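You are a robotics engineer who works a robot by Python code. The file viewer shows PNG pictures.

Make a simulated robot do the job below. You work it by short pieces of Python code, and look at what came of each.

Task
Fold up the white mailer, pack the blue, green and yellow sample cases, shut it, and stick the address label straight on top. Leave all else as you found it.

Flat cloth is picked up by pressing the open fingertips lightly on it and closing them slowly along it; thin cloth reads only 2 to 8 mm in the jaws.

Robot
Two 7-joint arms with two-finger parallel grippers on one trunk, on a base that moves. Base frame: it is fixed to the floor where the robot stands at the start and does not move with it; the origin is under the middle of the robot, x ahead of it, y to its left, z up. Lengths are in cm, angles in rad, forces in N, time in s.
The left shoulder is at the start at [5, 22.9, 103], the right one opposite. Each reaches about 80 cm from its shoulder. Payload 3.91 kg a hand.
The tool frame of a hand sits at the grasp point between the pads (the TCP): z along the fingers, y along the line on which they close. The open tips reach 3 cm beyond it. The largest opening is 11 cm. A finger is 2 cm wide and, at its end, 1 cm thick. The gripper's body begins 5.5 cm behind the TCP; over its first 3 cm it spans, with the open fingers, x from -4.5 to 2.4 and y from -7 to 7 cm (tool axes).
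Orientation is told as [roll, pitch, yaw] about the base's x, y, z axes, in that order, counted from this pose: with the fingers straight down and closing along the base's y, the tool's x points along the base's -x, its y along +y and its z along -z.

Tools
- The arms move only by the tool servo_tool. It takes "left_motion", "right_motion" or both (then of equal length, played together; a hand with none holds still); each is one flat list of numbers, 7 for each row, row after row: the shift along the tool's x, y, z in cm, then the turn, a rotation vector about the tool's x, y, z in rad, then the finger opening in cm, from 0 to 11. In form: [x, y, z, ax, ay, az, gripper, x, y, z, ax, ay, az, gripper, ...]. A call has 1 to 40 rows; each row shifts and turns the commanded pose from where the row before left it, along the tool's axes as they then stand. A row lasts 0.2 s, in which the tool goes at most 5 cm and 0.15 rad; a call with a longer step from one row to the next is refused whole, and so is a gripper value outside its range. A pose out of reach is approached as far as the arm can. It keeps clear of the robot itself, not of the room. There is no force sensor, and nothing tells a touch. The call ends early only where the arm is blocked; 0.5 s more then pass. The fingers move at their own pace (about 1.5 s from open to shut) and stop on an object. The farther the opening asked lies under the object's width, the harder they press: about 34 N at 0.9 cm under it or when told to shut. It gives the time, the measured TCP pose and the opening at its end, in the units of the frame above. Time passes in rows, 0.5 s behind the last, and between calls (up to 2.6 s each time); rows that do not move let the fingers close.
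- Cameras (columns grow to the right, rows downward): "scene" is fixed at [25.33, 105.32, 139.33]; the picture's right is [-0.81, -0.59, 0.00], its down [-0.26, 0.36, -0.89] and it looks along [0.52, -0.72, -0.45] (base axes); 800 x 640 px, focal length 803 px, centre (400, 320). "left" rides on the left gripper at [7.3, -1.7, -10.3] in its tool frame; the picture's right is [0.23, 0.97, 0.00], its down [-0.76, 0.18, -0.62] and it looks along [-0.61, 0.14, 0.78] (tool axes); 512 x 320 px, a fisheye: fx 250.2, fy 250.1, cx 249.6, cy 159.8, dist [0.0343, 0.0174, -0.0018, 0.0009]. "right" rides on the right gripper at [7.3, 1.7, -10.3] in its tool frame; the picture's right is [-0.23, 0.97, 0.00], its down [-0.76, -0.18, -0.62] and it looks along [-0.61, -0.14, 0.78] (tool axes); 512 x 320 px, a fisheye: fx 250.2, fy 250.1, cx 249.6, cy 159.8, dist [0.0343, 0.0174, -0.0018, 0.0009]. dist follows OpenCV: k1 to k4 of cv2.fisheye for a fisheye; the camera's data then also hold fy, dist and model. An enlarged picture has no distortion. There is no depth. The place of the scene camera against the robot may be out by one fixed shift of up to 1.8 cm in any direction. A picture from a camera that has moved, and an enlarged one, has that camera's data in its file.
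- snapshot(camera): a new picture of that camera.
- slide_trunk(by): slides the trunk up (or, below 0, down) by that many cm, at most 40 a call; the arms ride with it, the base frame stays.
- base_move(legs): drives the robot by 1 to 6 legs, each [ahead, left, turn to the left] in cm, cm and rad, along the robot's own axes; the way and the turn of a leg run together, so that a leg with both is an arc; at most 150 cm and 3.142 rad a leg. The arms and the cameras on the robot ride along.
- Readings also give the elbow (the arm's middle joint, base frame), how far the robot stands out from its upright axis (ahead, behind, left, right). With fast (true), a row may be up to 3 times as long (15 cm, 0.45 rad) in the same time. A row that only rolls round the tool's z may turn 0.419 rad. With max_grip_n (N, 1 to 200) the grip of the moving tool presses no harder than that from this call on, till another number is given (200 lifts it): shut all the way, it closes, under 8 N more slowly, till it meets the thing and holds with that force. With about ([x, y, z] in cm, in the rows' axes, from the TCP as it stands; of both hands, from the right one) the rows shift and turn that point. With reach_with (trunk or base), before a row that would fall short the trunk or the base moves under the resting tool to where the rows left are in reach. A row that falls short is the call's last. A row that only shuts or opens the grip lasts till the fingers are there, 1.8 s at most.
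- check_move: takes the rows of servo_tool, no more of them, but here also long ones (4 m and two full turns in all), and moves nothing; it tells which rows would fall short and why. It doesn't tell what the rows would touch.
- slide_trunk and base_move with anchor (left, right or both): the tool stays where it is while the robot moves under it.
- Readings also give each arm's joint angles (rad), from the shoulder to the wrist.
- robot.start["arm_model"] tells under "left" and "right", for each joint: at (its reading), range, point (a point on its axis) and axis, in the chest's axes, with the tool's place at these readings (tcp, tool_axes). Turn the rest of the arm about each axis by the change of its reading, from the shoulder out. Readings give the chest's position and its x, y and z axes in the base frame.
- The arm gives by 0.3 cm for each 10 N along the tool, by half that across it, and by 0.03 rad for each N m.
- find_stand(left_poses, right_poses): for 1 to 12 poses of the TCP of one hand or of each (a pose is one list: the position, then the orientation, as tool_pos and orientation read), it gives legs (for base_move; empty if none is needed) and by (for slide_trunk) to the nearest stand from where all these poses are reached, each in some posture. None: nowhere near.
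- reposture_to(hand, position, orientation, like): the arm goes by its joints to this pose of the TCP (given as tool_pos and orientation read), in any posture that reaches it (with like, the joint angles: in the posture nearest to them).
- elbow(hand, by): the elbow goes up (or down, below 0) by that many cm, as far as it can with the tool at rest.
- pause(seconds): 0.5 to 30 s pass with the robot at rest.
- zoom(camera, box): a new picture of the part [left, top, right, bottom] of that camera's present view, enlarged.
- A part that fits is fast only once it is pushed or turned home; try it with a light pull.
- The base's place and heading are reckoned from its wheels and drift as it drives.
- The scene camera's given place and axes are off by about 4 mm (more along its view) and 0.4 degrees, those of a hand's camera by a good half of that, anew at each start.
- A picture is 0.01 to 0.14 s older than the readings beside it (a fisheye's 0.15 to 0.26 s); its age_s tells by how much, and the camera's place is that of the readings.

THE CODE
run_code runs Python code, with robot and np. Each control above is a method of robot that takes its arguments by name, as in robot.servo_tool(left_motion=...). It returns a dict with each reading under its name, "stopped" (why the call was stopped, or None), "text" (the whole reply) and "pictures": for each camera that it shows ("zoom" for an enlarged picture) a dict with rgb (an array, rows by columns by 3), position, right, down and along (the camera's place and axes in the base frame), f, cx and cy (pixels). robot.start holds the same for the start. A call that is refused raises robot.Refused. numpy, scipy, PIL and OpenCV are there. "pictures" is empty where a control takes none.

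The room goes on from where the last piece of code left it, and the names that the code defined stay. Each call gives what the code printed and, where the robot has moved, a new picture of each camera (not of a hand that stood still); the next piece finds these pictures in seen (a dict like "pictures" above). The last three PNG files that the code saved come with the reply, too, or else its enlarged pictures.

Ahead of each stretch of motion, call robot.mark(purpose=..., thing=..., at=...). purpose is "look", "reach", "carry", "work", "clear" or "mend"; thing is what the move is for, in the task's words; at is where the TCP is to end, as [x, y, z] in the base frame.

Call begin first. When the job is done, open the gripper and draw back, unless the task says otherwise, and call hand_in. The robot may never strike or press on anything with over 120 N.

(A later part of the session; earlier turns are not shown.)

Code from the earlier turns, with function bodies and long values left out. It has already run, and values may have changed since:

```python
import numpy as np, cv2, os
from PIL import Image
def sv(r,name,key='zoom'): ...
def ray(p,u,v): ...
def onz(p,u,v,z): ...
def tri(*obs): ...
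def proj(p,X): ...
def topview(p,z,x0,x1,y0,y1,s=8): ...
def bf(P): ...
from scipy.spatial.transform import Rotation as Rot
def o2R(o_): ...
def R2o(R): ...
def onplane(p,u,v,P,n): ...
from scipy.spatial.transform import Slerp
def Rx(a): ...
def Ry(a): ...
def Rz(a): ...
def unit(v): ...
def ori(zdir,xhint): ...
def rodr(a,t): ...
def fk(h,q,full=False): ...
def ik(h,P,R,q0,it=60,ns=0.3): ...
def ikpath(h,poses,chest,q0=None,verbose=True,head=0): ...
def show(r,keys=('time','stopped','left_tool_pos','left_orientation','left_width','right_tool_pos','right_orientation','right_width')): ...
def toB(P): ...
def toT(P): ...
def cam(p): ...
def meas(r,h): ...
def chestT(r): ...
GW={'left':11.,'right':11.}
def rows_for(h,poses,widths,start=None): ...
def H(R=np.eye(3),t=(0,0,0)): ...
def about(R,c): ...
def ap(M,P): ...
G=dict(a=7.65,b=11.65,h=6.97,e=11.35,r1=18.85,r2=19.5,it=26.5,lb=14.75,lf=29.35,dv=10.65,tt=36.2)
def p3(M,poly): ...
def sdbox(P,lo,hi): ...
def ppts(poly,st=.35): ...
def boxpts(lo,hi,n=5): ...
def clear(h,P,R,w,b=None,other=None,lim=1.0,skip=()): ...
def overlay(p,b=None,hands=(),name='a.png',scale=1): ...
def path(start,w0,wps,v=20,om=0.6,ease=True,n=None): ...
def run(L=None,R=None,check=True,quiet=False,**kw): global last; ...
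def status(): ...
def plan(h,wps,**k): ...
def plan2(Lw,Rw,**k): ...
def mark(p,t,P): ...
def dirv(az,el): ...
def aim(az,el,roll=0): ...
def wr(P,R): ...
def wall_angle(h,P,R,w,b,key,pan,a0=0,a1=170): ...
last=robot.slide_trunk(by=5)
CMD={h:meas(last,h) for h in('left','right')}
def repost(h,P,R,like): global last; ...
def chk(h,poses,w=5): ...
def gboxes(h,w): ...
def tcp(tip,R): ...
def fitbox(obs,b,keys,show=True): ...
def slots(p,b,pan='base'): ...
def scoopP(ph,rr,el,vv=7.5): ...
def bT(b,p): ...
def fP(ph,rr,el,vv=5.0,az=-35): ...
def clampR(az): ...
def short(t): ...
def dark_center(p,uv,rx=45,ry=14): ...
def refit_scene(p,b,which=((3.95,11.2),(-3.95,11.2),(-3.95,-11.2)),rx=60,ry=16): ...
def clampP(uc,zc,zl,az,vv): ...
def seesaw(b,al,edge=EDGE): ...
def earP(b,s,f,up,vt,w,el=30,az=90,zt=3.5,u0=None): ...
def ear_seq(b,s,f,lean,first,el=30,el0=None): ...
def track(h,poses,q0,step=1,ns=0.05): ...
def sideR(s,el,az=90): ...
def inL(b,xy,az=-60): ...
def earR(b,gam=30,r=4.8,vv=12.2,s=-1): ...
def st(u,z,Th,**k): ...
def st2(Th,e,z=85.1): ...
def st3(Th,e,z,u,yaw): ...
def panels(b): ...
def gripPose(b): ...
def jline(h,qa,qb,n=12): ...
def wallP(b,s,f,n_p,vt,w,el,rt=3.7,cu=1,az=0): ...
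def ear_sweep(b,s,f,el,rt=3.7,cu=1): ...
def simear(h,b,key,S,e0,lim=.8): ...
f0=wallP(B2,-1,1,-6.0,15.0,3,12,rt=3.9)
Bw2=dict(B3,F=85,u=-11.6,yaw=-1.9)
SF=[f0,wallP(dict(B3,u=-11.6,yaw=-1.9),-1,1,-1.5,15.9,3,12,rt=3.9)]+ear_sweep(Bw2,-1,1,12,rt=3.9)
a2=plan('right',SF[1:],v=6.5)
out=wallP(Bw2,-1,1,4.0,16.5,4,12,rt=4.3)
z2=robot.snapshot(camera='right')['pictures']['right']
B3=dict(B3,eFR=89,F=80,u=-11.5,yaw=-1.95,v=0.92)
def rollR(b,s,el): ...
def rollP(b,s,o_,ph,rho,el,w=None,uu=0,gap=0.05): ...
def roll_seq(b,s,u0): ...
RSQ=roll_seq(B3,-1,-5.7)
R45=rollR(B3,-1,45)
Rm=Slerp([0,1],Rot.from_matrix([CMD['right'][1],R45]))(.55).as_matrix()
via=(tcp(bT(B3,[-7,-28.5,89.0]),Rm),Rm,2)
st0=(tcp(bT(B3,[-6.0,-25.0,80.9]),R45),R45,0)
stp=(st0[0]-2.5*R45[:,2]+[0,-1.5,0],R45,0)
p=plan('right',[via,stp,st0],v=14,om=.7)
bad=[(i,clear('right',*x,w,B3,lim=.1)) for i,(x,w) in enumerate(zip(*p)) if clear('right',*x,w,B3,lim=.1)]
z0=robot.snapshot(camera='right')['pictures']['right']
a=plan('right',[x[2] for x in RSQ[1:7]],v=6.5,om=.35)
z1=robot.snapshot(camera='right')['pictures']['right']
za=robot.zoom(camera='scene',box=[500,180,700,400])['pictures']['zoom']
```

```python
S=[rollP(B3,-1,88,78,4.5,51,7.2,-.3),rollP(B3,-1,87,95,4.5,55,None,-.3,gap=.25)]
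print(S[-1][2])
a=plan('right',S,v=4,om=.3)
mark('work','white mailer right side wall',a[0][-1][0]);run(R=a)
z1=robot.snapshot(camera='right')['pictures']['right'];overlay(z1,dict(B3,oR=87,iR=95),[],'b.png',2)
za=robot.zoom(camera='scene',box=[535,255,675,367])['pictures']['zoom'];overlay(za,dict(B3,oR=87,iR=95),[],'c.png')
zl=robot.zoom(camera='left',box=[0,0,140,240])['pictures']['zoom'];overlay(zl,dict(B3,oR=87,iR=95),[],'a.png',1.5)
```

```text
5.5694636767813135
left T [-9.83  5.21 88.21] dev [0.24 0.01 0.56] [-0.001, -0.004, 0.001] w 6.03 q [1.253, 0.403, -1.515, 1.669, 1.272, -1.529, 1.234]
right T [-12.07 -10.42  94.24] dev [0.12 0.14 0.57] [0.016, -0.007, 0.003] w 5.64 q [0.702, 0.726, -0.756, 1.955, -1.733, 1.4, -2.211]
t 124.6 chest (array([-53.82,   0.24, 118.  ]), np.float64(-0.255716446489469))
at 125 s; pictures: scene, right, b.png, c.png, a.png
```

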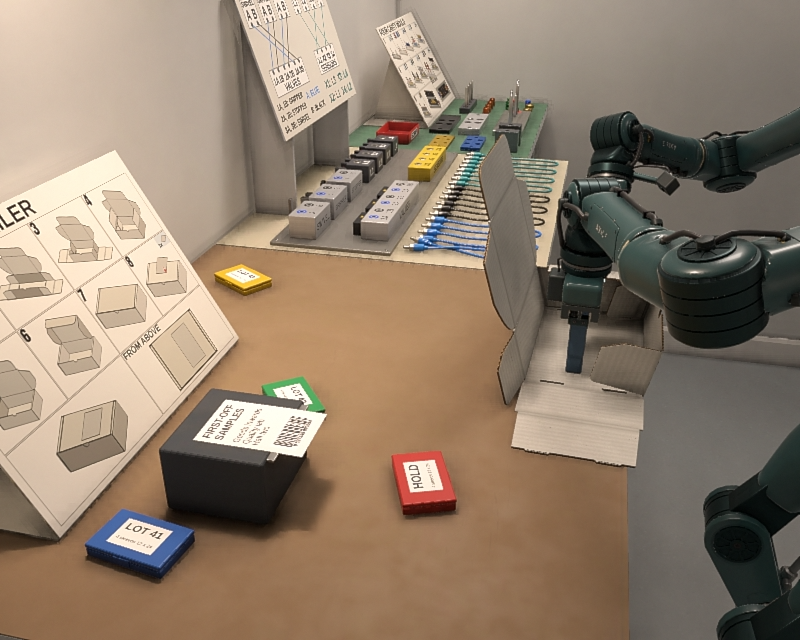

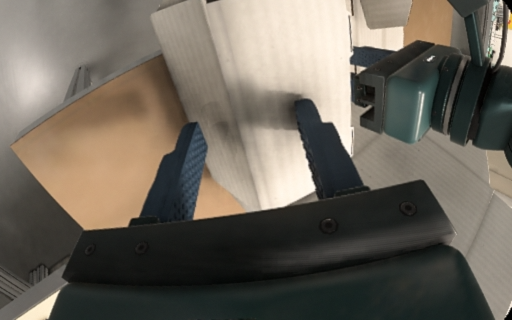

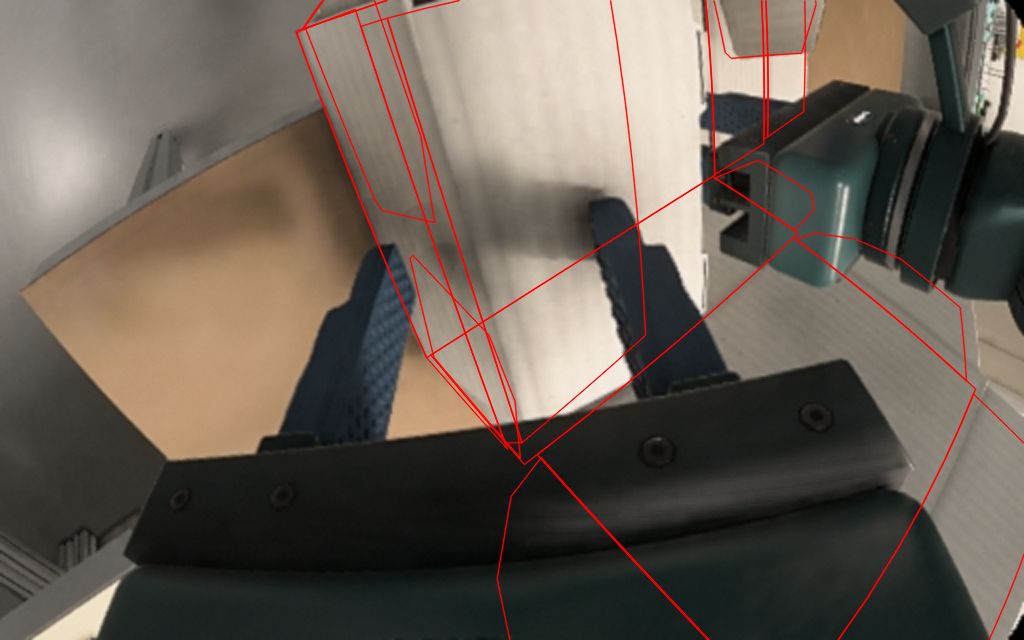

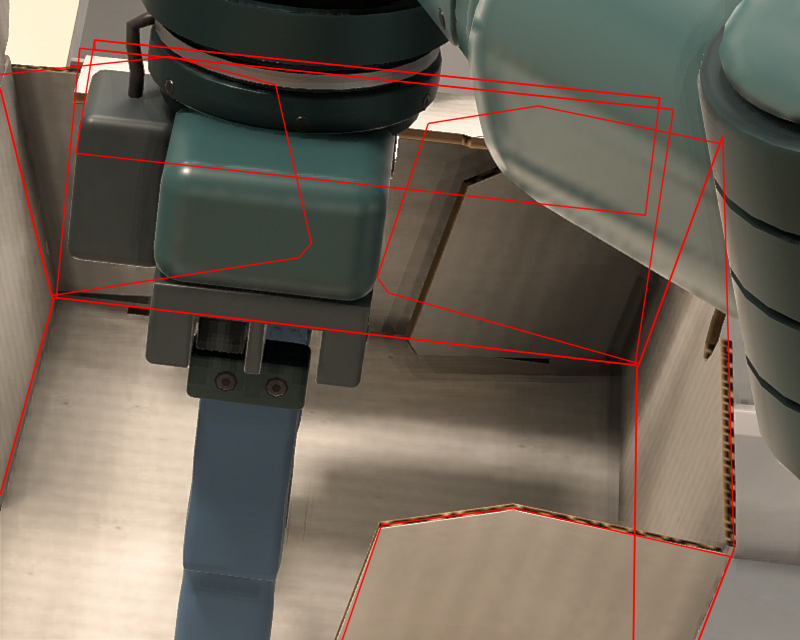

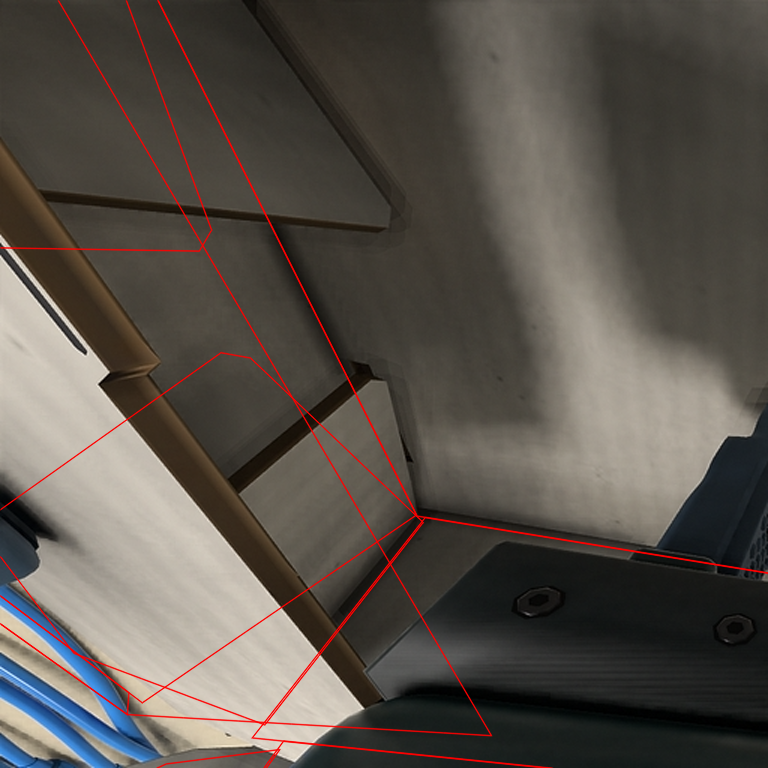

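```python
za=robot.zoom(camera='scene',box=[530,245,600,315])['pictures']['zoom'];Image.fromarray(za['rgb']).save('a.png')
zr=robot.zoom(camera='right',box=[130,0,290,120])['pictures']['zoom'];Image.fromarray(cv2.resize(zr['rgb'],None,fx=1.6,fy=1.6,interpolation=cv2.INTER_CUBIC)).save('b.png')
zl2=robot.zoom(camera='left',box=[0,0,110,110])['pictures']['zoom'];Image.fromarray(cv2.resize(zl2['rgb'],None,fx=1.5,fy=1.5,interpolation=cv2.INTER_CUBIC)).save('c.png')
pl=cam(zl);sc=cam(robot.zoom(camera='scene',box=[535,255,675,367])['pictures']['zoom']);pr=cam(z1)
print('front ear bottom tip',tri((pl,388/1.5,229/1.5),(sc,410,340)))
print('inner tab',tri((pl,157/1.5,362/1.5),(pr,704/2,255/2)))
Bj=fitbox([(pl,'eFR',(-8.2,-18.45),388/1.5,229/1.5),(sc,'eFR',(-8.2,-18.45),412,338),(sc,'eFR',(-12.82,-18.45),468,183),(pl,'eBR',(8.2,-18.45),372/1.5,380/1.5),(sc,'front',(-14.62,11.4,0),729,552),(sc,'back',(14.75,-11.4,0),8,68),
(pl,'iR',(5.25,-26.85,.15),157/1.5,362/1.5),(pr,'iR',(5.25,-26.85,-.15),704/2,312/2),(pr,'iR',(2.7,-26.85,-.15),704/2,255/2),(sc,'iR',(-2.7,-26.85,.15),468,147),(pr,'oR',(-7.6,-11.65,-.15),299/2,30/2),(pr,'iR',(7.2,-19.5,-.15),535/2,420/2)],dict(B3,oR=92,iR=75,eFR=110,eBR=105,B=80),['eFR','eBR','F','B','oR','iR'])
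```

```text
front ear bottom tip (array([-13.68,  -6.56,  86.96]), [0.15200537049825155, 0.15200537049825602])
inner tab (array([-12.24,  -4.33,  94.66]), [2.1631813717312083, 2.1631813717311927])
{'eFR': 120.33, 'eBR': 109.45, 'F': 78.76, 'B': 75.9, 'oR': 87.39, 'iR': 83.72} res [0.22 0.18 0.15 0.03 0.23 0.21 7.23 1.04 0.99 0.19 0.28 1.01]
at 125 s; pictures: a.png, b.png, c.png
```

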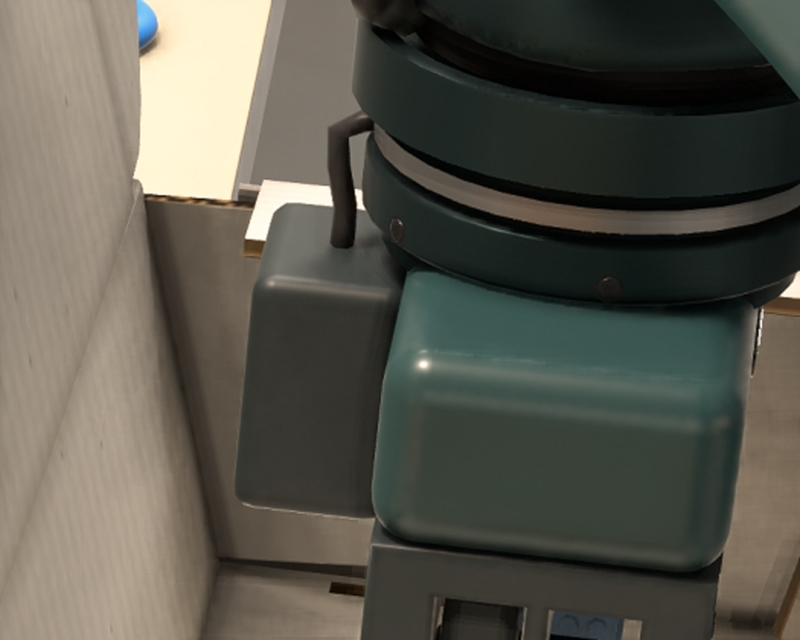

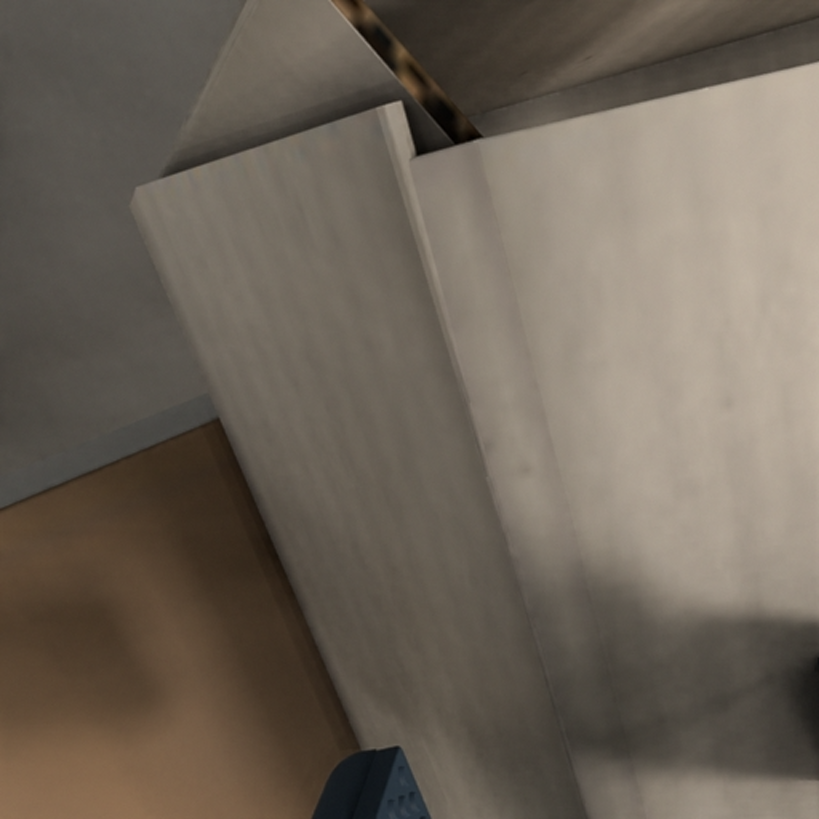

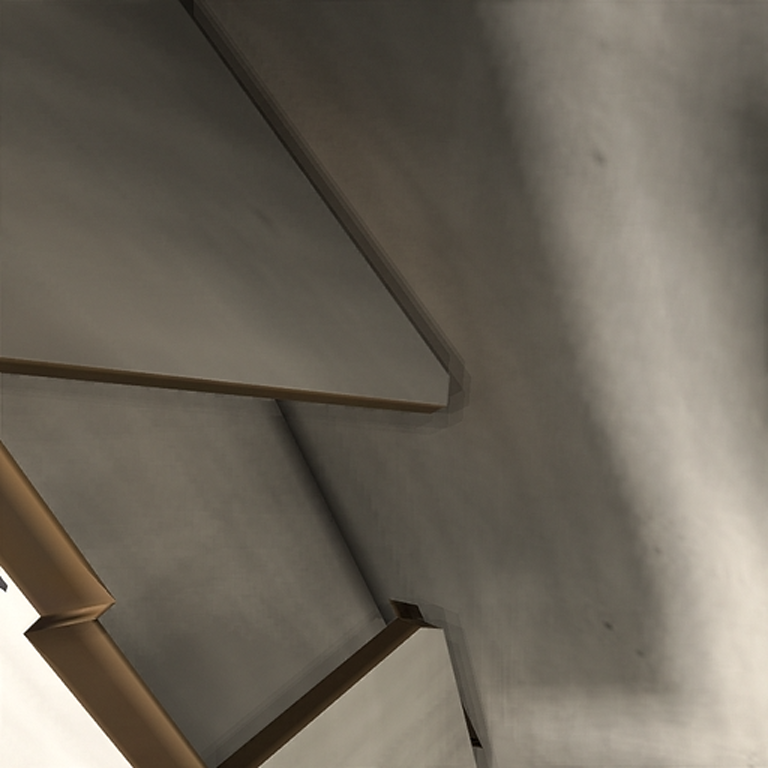

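```python
def inbox(P,b=None):
    b=b or B3;return Rz(-b['yaw'])@(np.array(P)-[b['u'],b['v'],85.15])
sa=cam(za);rz=cam(zr);pl2=cam(zl2)
X,e=tri((pl2,112/1.5,603/1.5),(sc,468,147));print('tab low corner',inbox(X),e)
X,e=tri((pl2,97/1.5,620/1.5),(sc,461,143));print('tab root low',inbox(X),e)
X,e=tri((sa,238,188),(pr,527/2,418/2));print('outer top rear',inbox(X),e)
for nm,(u,v) in {'outer top front (outer face)':(385,105),'outer top front (inner face)':(401,101),'outer bottom front':(135,188)}.items():
    print(nm,inbox(onplane(rz,u/1.6,v/1.6,bT(B3,[-7.6,0,0]),Rz(B3['yaw'])@[1,0,0])))
for nm,(u,v) in {'strip start':(414,157),'strip end':(478,139),'inner edge':(810,67)}.items():
    print(nm,inbox(onplane(rz,u/1.6,v/1.6,bT(B3,[-7.2,0,0]),Rz(B3['yaw'])@[1,0,0])))
for nm,(u,v) in {'outer top rear':(238,190),'inner rear root':(263,181),'inner rear tip':(245,243),'inner rear tip low':(245,255)}.items():
    print(nm,inbox(onplane(sa,u,v,bT(B3,[0,-11.3 if 'tip' not in nm else -4.0,0]),Rz(B3['yaw'])@[0,1,0])))
Bj=fitbox([(pl,'eFR',(-8.2,-18.45),388/1.5,229/1.5),(sc,'eFR',(-8.2,-18.45),412,338),(sc,'eFR',(-12.82,-18.45),468,183),(pl,'eBR',(8.2,-18.45),372/1.5,380/1.5),(sc,'front',(-14.62,11.4,0),729,552),(sc,'back',(14.75,-11.4,0),8,68),
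(pl,'iR',(-2.7,-26.85,.15),157/1.5,362/1.5),(sa,'iR',(6.9,-26.5,-.15),245,243),(sc,'iR',(-2.7,-26.85,.15),468,147),(rz,'oR',(-7.6,-18.85,-.15),385/1.6,105/1.6),(rz,'iR',(-7.2,-19.5,-.15),478/1.6,139/1.6)],dict(B3,oR=92,iR=75,eFR=110,eBR=105,B=80),['eFR','eBR','F','B','oR','iR'])
print(clear('right',*meas(last,'right'),5.64,Bj,('left',*CMD['left'],6),lim=1))
overlay(zr,Bj,[],'a.png',1.6)
```

```text
tab low corner [-2.59 -4.02  8.84] [0.08824043015861054, 0.08824043015859258]
tab root low [-2.42 -4.23  8.83] [0.09630919320250987, 0.09630919320251455]
outer top rear [  7.5  -10.75   7.07] [0.31277363977976846, 0.31277363977977946]
outer top front (outer face) [ -7.6  -12.35  10.37]
outer top front (inner face) [ -7.6  -12.14  10.2 ]
outer bottom front [ -7.6  -12.55   4.5 ]
strip start [ -7.2  -10.13   6.09]
strip end [-7.2  -9.66  6.65]
inner edge [ -7.2  -10.62  12.46]
outer top rear [  7.74 -11.3    7.06]
inner rear root [  7.35 -11.3    7.27]
inner rear tip [ 7.   -4.    9.21]
inner rear tip low [ 6.98 -4.    9.01]
{'eFR': 120.33, 'eBR': 109.45, 'F': 78.76, 'B': 75.9, 'oR': 97.2, 'iR': 68.77} res [0.22 0.18 0.15 0.03 0.23 0.21 0.31 0.09 0.16 0.1  0.06]
[(-0.19, 'tip+', 'iR'), (0.71, 'tip-', 'oR')]
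at 125 s; pictures: a.png
```

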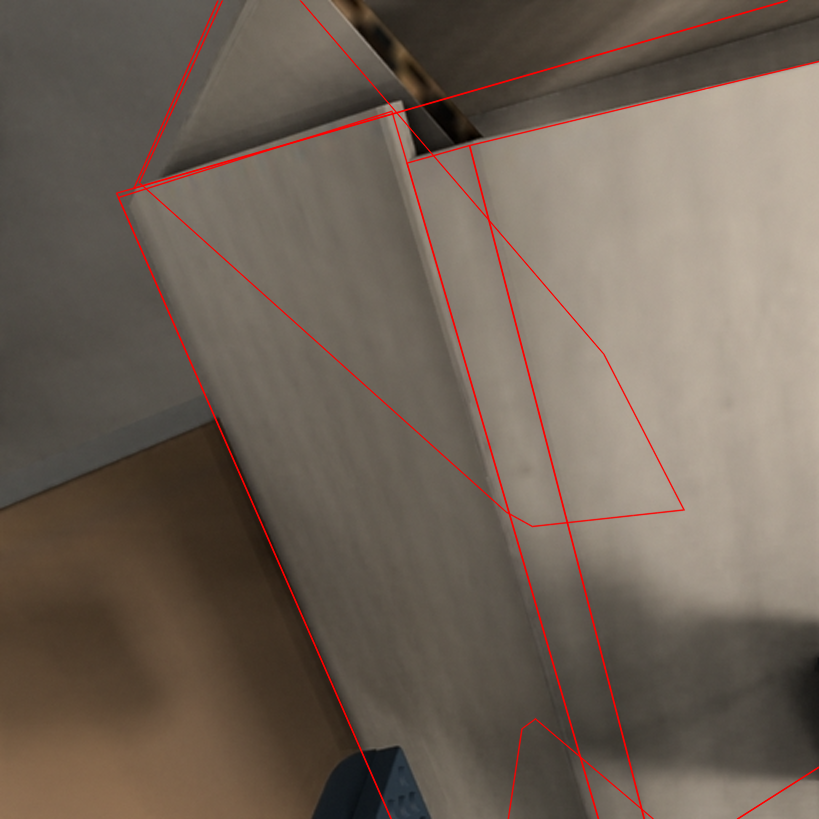

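```python
def cpt(b,s,o_,ph,rho):
    n='L' if s>0 else 'R';M=panels(dict(b,**{'o'+n:o_,'i'+n:ph}))['i'+n][0];return ap(M,[0,s*(G['r2']+rho),-.15])
def pads(h,P,R_,w,s,b):
    vo=Rz(b['yaw'])@np.array([0,s,0.]);y=R_[:,1]*np.sign(R_[:,1]@(vo-[0,0,1]));t=P+3*R_[:,2];return t-y*w/2,t+y*w/2,y,vo
def fromInner(b,s,pad,el,gap):
    R_=rollR(b,s,el);vo=Rz(b['yaw'])@np.array([0,s,0.]);y=R_[:,1]*np.sign(R_[:,1]@(vo-[0,0,1]))
    w=(G['b']+.15+gap-(pad-bT(b,[0,0,0]))@vo)/(y@vo);return tcp(pad+y*w/2,R_),R_,w
pi,po,y,vo=pads('right',*CMD['right'],GW['right'],-1,B3);print(inbox(pi),inbox(po))
dl=cpt(B3,-1,86,88,3.7)-cpt(B3,-1,96.5,69,3.7);print(dl)
T1=fromInner(B3,-1,pi+dl,57,0.45);print(T1[0],T1[2])
a=plan('right',[T1],n=4,ease=False)
mark('mend','white mailer right side wall',T1[0]);run(R=a)
def look_right(b):
    global zl,zr,za
    zl=robot.zoom(camera='left',box=[0,0,140,240])['pictures']['zoom'];overlay(zl,b,[],'a.png',1.5)
    zr=robot.zoom(camera='right',box=[130,0,380,230])['pictures']['zoom'];overlay(zr,b,[],'b.png',1.6)
    za=robot.zoom(camera='scene',box=[535,255,675,367])['pictures']['zoom'];overlay(za,b,[],'c.png')
look_right(dict(B3,oR=86,iR=88,B=77))
```

```text
[-0.3  -7.49  7.66] [ -0.3  -12.05   4.47]
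[-0.04 -1.21 -0.5 ]
[-12.21 -11.17  93.67] 4.239762302720403
left T [-9.83  5.21 88.21] dev [0.24 0.01 0.56] [-0.001, -0.004, 0.001] w 6.03 q [1.253, 0.401, -1.517, 1.667, 1.272, -1.529, 1.234]
right T [-12.03 -10.88  94.35] dev [0.18 0.28 0.68] [0.025, -0.004, 0.003] w 4.34 q [0.717, 0.731, -0.761, 1.958, -1.733, 1.424, -2.201]
t 125.8 chest (array([-53.68,   0.24, 118.06]), np.float64(-0.255716446489469))
at 126 s; pictures: scene, right, a.png, b.png, c.png
```

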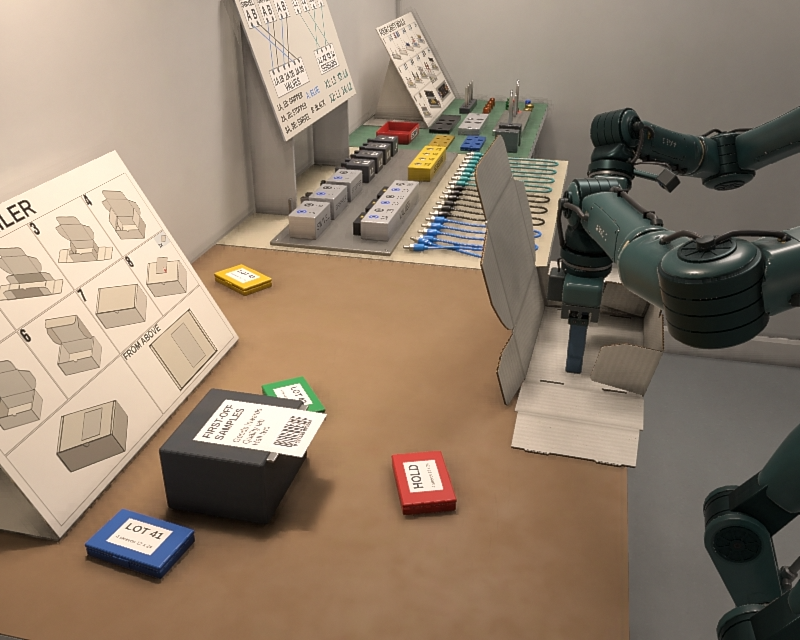

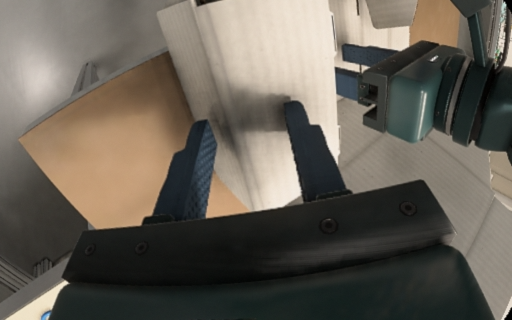

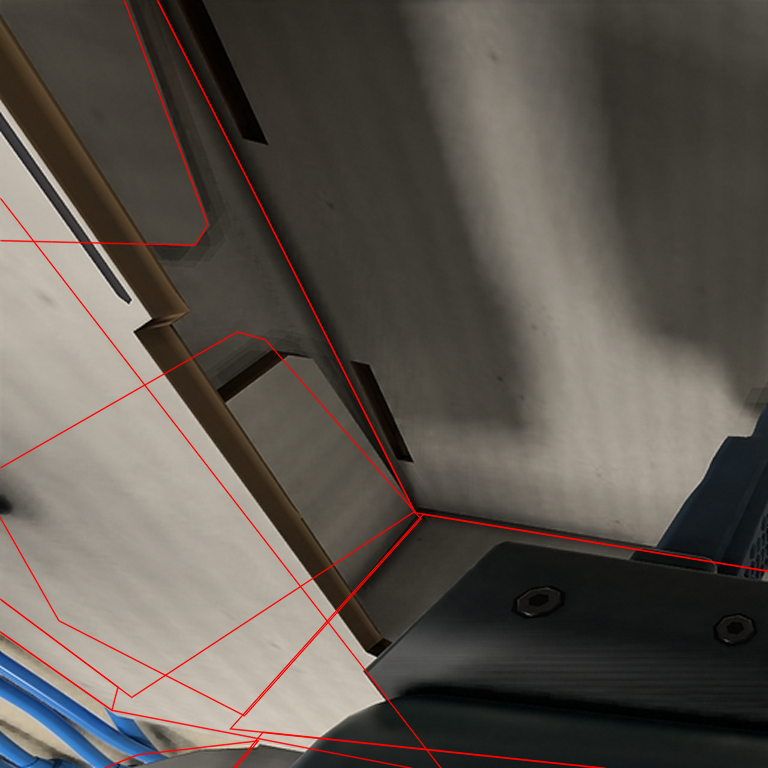

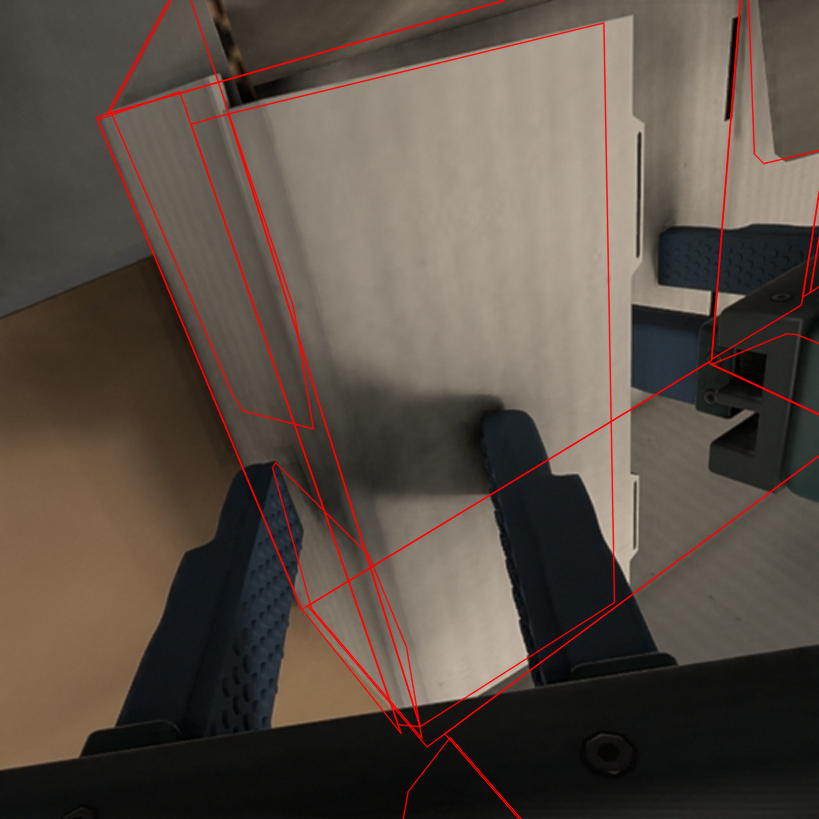

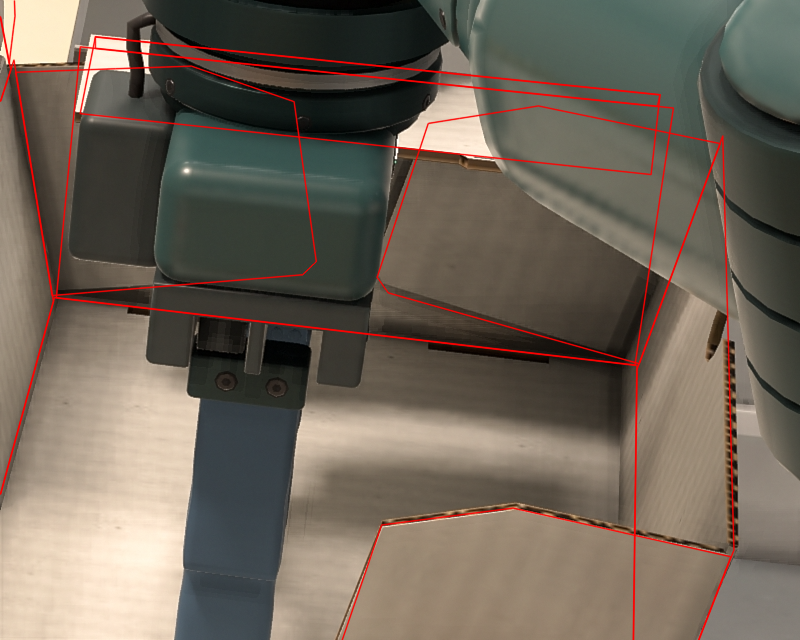

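```python
import inspect
status()
print(B3); print(G)
```

```text
left T [-9.83  5.21 88.21] dev [0.24 0.01 0.56] [-0.001, -0.004, 0.001] w 6.03 q [1.253, 0.401, -1.517, 1.667, 1.272, -1.529, 1.234]
right T [-12.03 -10.88  94.35] dev [0.18 0.28 0.68] [0.025, -0.004, 0.003] w 4.34 q [0.717, 0.731, -0.761, 1.958, -1.733, 1.424, -2.201]
t 125.8 chest (array([-53.68,   0.24, 118.06]), np.float64(-0.255716446489469))
{'u': -11.5, 'v': 0.92, 'yaw': -1.95, 'z': 85.15, 'pitch': 0, 'F': 80, 'B': 72.67448983824342, 'lid': -1.4357266786929443, 'tuck': 0, 'eFL': 90.73975994994167, 'eFR': 89, 'eBL': -9.610977776539858, 'eBR': 90.8232052921396, 'oL': 0, 'oR': 0, 'iL': 0, 'iR': 0, 'dL': -3.1015090386729445, 'dR': 0, 'roll': 0}
{'a': 7.65, 'b': 11.65, 'h': 6.97, 'e': 11.35, 'r1': 18.85, 'r2': 19.5, 'it': 26.5, 'lb': 14.75, 'lf': 29.35, 'dv': 10.65, 'tt': 36.2}
at 126 s; pictures: none, as the robot has not moved
```

```python
B3.update(oR=90,iR=87)
look_right(B3)
```

```text
at 126 s; pictures: a.png, b.png, c.png
```

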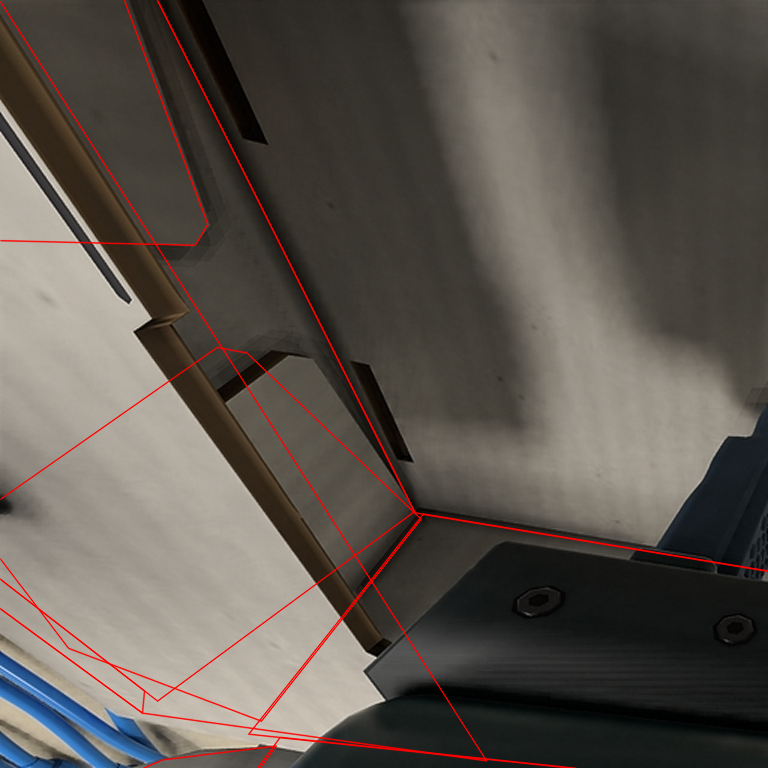

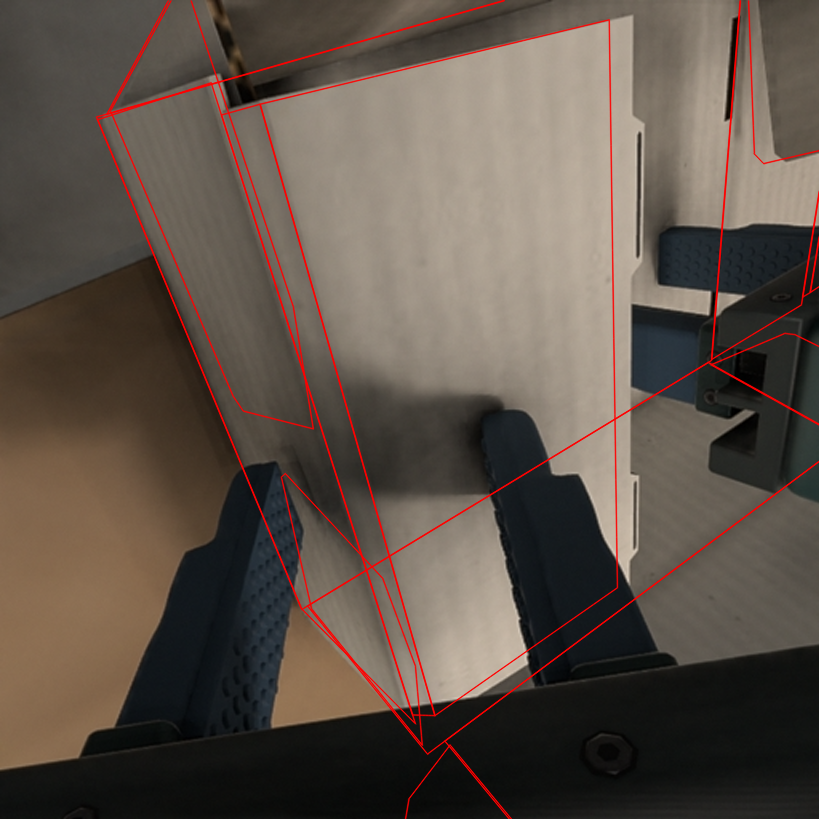

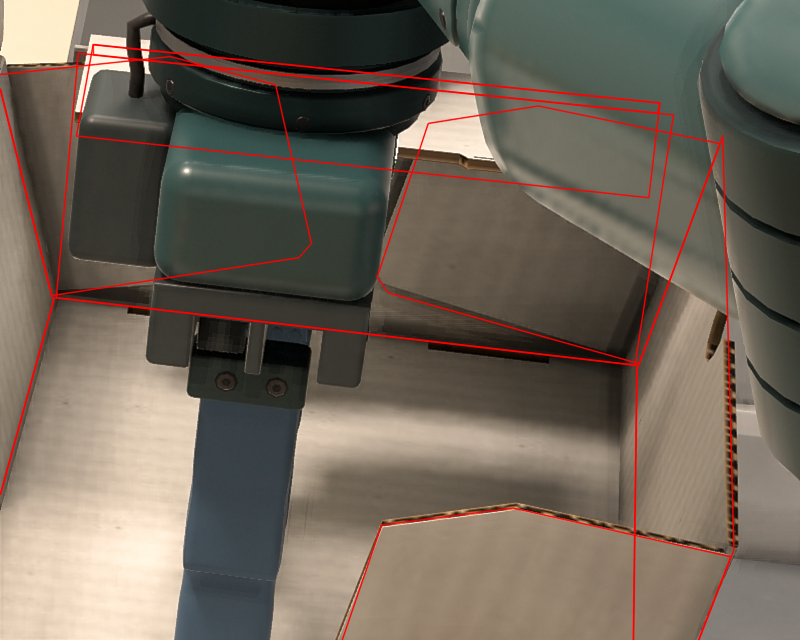

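```python
for c,n in (('scene','a.png'),('left','b.png'),('right','c.png')):
    p=robot.snapshot(camera=c)['pictures'][c]
    Image.fromarray(cv2.resize(p['rgb'],None,fx=1.5 if c=='scene' else 2,fy=1.5 if c=='scene' else 2,interpolation=cv2.INTER_CUBIC)).save(n)
```

```text
at 126 s; pictures: a.png, b.png, c.png
```

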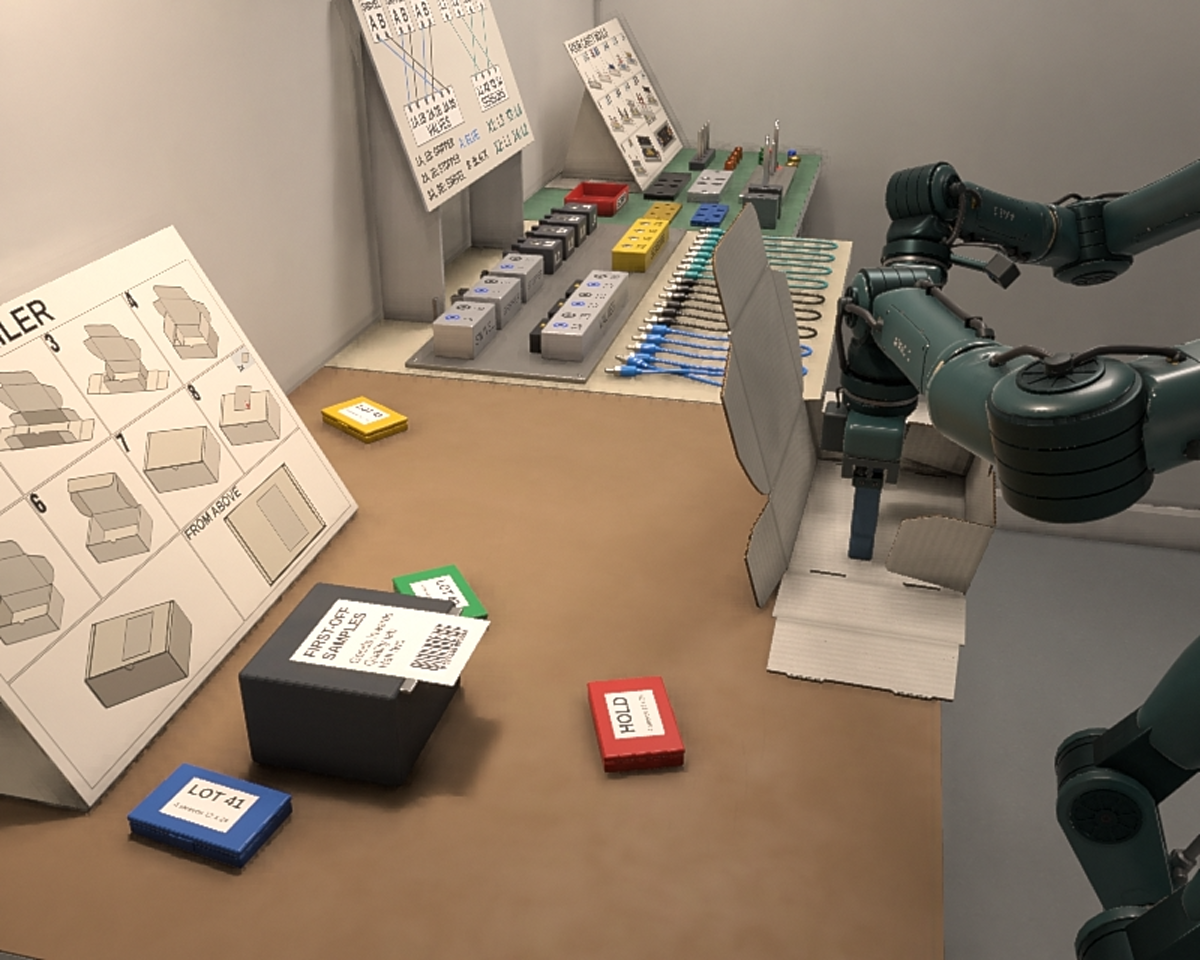

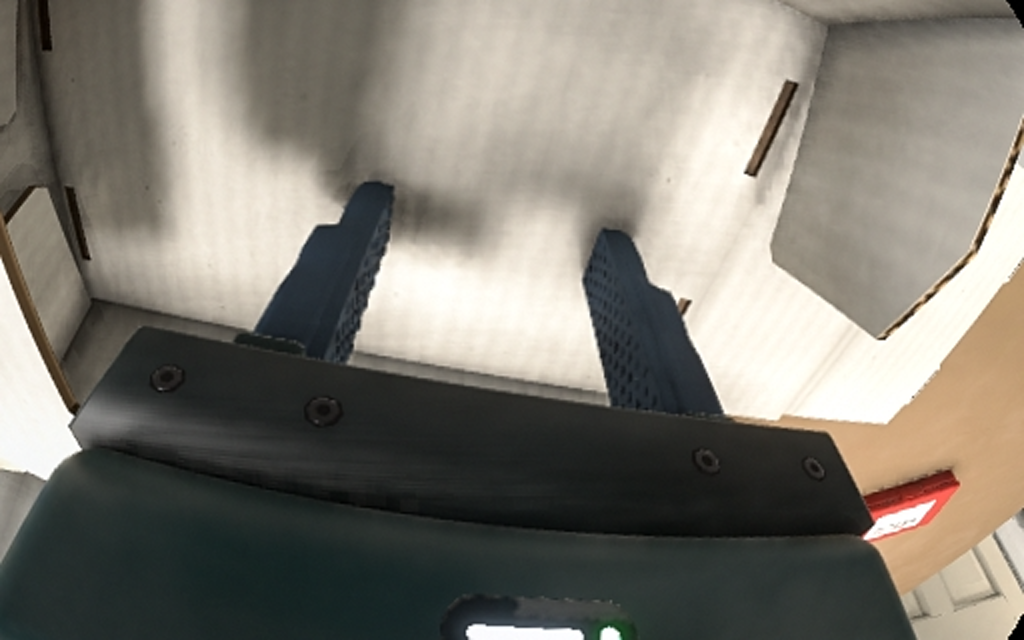

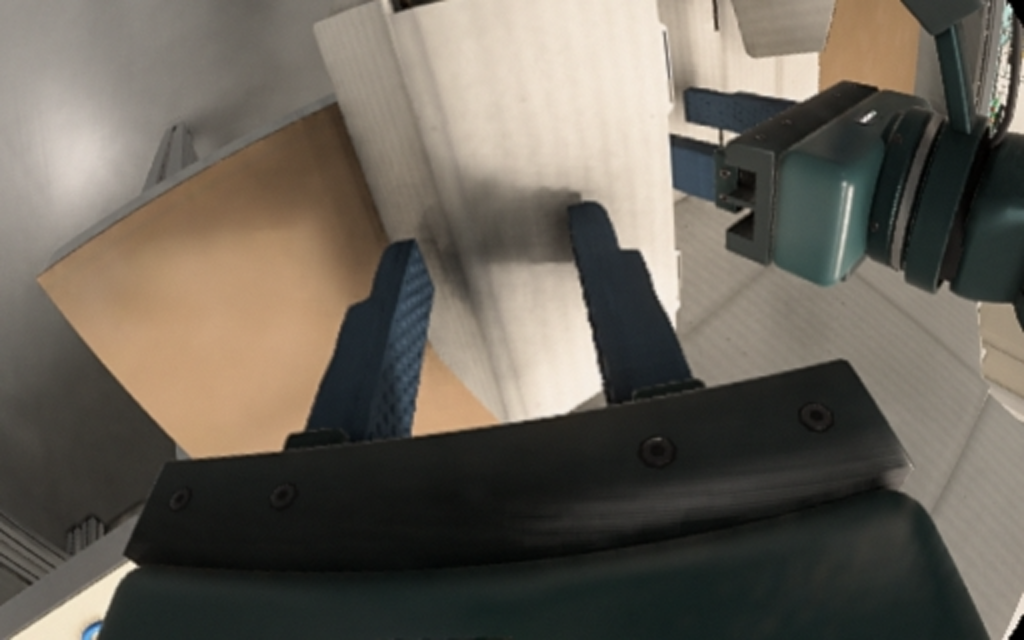

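```python
s=-1;b=dict(B3)
pi_,po_,y,vo=pads('right',*CMD['right'],GW['right'],s,b)
print('cmd inner',inbox(pi_) if False else (Rz(-b['yaw'])@(pi_-[b['u'],b['v'],0])), 'outer',Rz(-b['yaw'])@(po_-[b['u'],b['v'],0]))
Pm,Rm=meas(last,'right');pi2,po2,_,_=pads('right',Pm,Rm,4.34,s,b)
print('meas inner',Rz(-b['yaw'])@(pi2-[b['u'],b['v'],0]),'outer',Rz(-b['yaw'])@(po2-[b['u'],b['v'],0]))
for ph,rho,el,gap in [(90,3.7,57,.45),(100,3.7,59,.4),(110,3.7,62,.35),(122,3.8,66,.3),(136,4.3,72,.25),(150,4.9,79,.2),(162,5.4,85,.1),(170,5.6,90,0)]:
    P,R_,w=rollP(b,s,90,ph,rho,el,None,-0.3,gap)
    a1,a2,_,_=pads('right',P,R_,w,s,b)
    print(ph,np.round(P,2),round(w,2),np.round(Rz(-b['yaw'])@(a1-[b['u'],b['v'],0]),2),np.round(Rz(-b['yaw'])@(a2-[b['u'],b['v'],0]),2),clear('right',P,R_,w,dict(b,oR=90,iR=ph),other=('left',*CMD['left'],GW['left']),lim=0.3))
```

```text
cmd inner [-0.3  -8.69 92.31] outer [ -0.3  -12.25  90.  ]
meas inner [-0.14 -8.33 93.1 ] outer [ -0.12 -11.91  90.65]
90 [-12.2  -10.79  94.07] 5.15 [-0.3  -7.93 92.96] [ -0.3  -12.25  90.15] [(0.04, 'tip+', 'iR')]
100 [-12.19 -10.64  93.61] 5.05 [-0.3  -7.87 92.34] [ -0.3  -12.2   89.74] [(0.06, 'tip+', 'iR')]
110 [-12.19 -10.51  93.24] 4.79 [-0.3  -7.92 91.72] [ -0.3  -12.15  89.47] [(0.06, 'tip+', 'iR')]
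122 [-12.18 -10.35  92.77] 4.46 [-0.3  -8.03 90.93] [ -0.3  -12.1   89.12] [(0.0, 'tip+', 'iR')]
136 [-12.17 -10.07  91.98] 4.14 [-0.3  -8.11 89.77] [ -0.3  -12.05  88.49] [(0.05, 'tip+', 'iR'), (0.25, 'tip-', 'oR')]
150 [-12.17  -9.9   91.11] 3.54 [-0.3  -8.53 88.5 ] [ -0.3  -12.    87.82] [(0.05, 'tip+', 'iR'), (0.2, 'tip-', 'oR')]
162 [-12.17  -9.89  90.35] 2.68 [-0.3  -9.23 87.47] [ -0.3  -11.9   87.24] [(0.0, 'tip+', 'iR'), (0.12, 'tip-', 'oR'), (0.28, 'tip-', 'eFR')]
170 [-12.17  -9.91  90.01] 1.9 [-0.3  -9.9  87.01] [ -0.3  -11.8   87.01] [(-0.0, 'fin-', 'oR'), (-0.0, 'fin-', 'rR'), (-0.0, 'tip-', 'oR'), (0.03, 'tip+', 'iR'), (0.18, 'fin-', 'eFR'), (0.18, 'tip-', 'eFR')]
at 126 s; pictures: none, as the robot has not moved
```

```python
wps=[rollP(b,s,90,ph,rho,el,None,-0.3,gap) for ph,rho,el,gap in [(115,3.05,62,.45),(130,3.25,68,.4),(146,3.7,75,.35)]]
for P,R_,w in wps: print(np.round(P,2),round(w,2))
mark('work','mailer right side wall',wps[-1][0])
run(R=plan('right',wps,v=4,om=0.3))
look_right(dict(B3,oR=90,iR=132))
```

```text
[-12.2  -10.88  93.35] 4.18
[-12.19 -10.62  92.88] 3.81
[-12.18 -10.38  92.16] 3.33
left T [-9.86  5.21 88.21] dev [0.21 0.01 0.56] [-0.003, -0.011, -0.0] w 6.03 q [1.253, 0.4, -1.518, 1.663, 1.265, -1.524, 1.232]
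right T [-12.12  -9.59  94.73] dev [0.06 0.79 2.57] [0.077, -0.018, 0.009] w 3.76 q [0.883, 0.618, -0.908, 1.943, -1.88, 1.634, -2.039]
t 127.7 chest (array([-54.01,   0.3 , 118.17]), np.float64(-0.255716446489469))
at 128 s; pictures: scene, right, a.png, b.png, c.png
```

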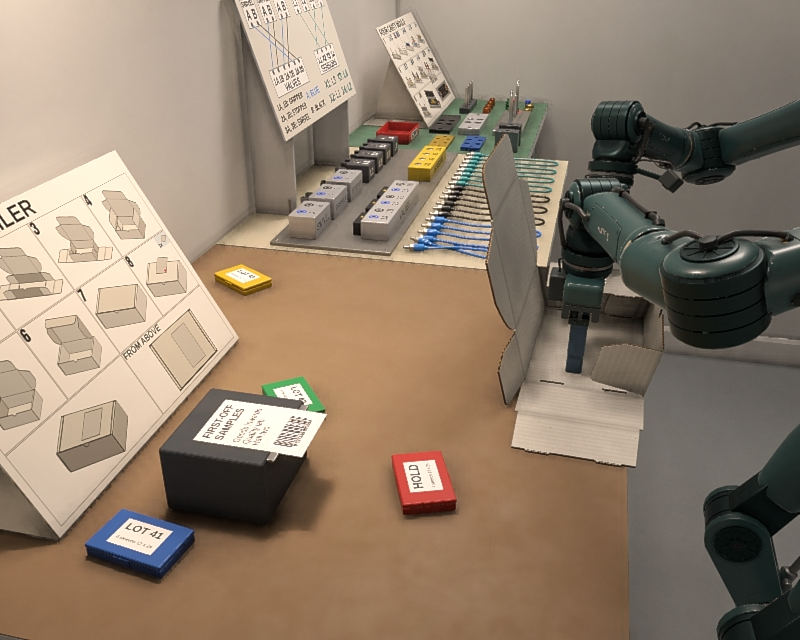

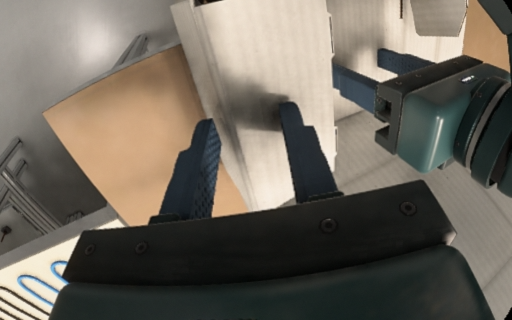

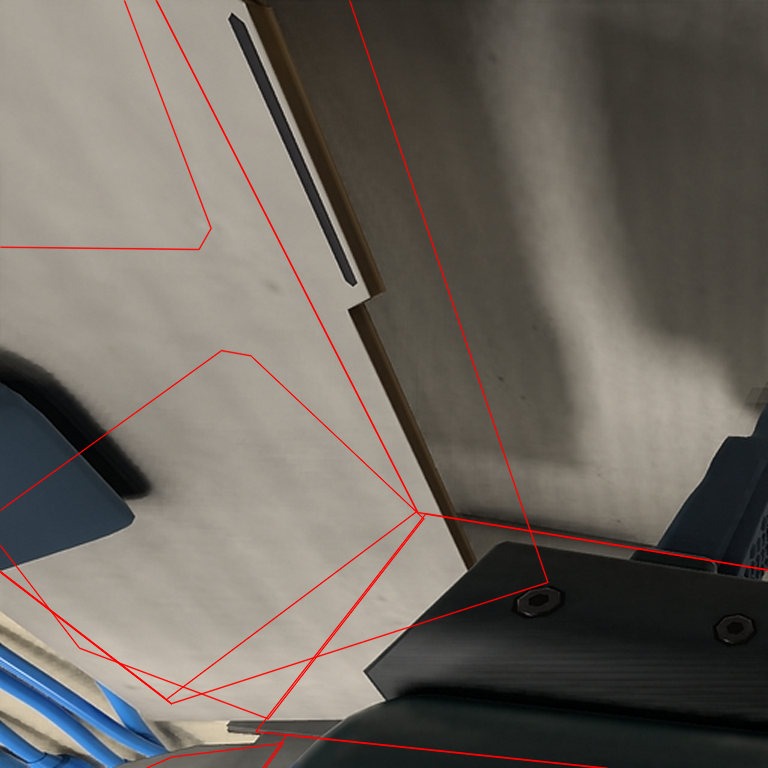

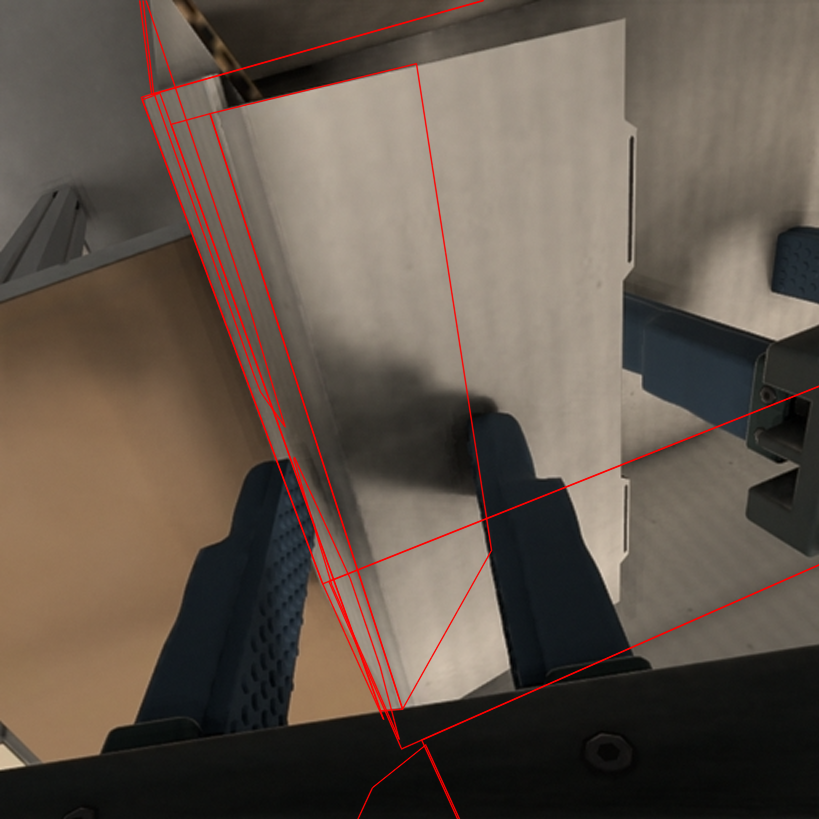

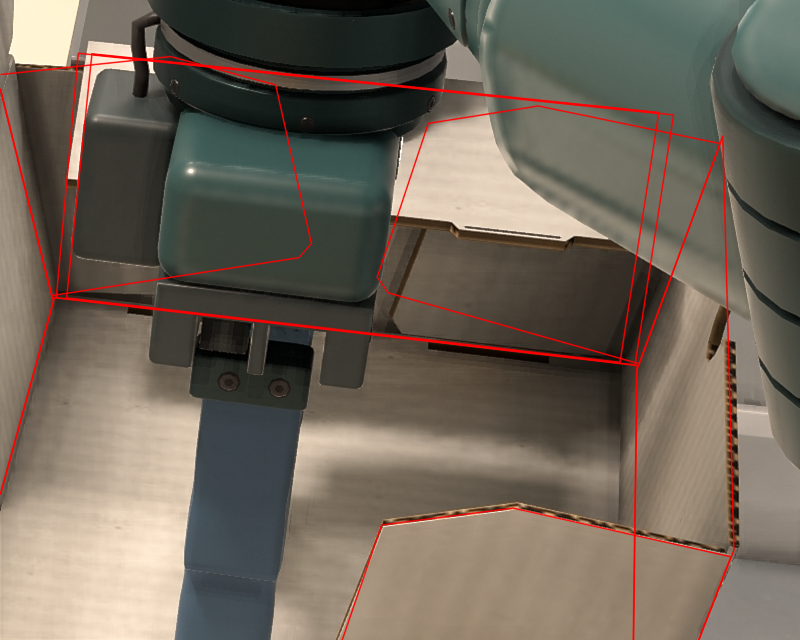

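```python
z1=robot.zoom(camera='scene',box=[590,285,660,341])['pictures']['zoom'];overlay(z1,None,[],'a.png')
z2=robot.zoom(camera='scene',box=[530,255,590,325])['pictures']['zoom'];overlay(z2,None,[],'b.png')
z3=robot.zoom(camera='right',box=[160,0,260,80])['pictures']['zoom'];overlay(z3,None,[],'c.png',1.5)
```

```text
at 128 s; pictures: a.png, b.png, c.png
```

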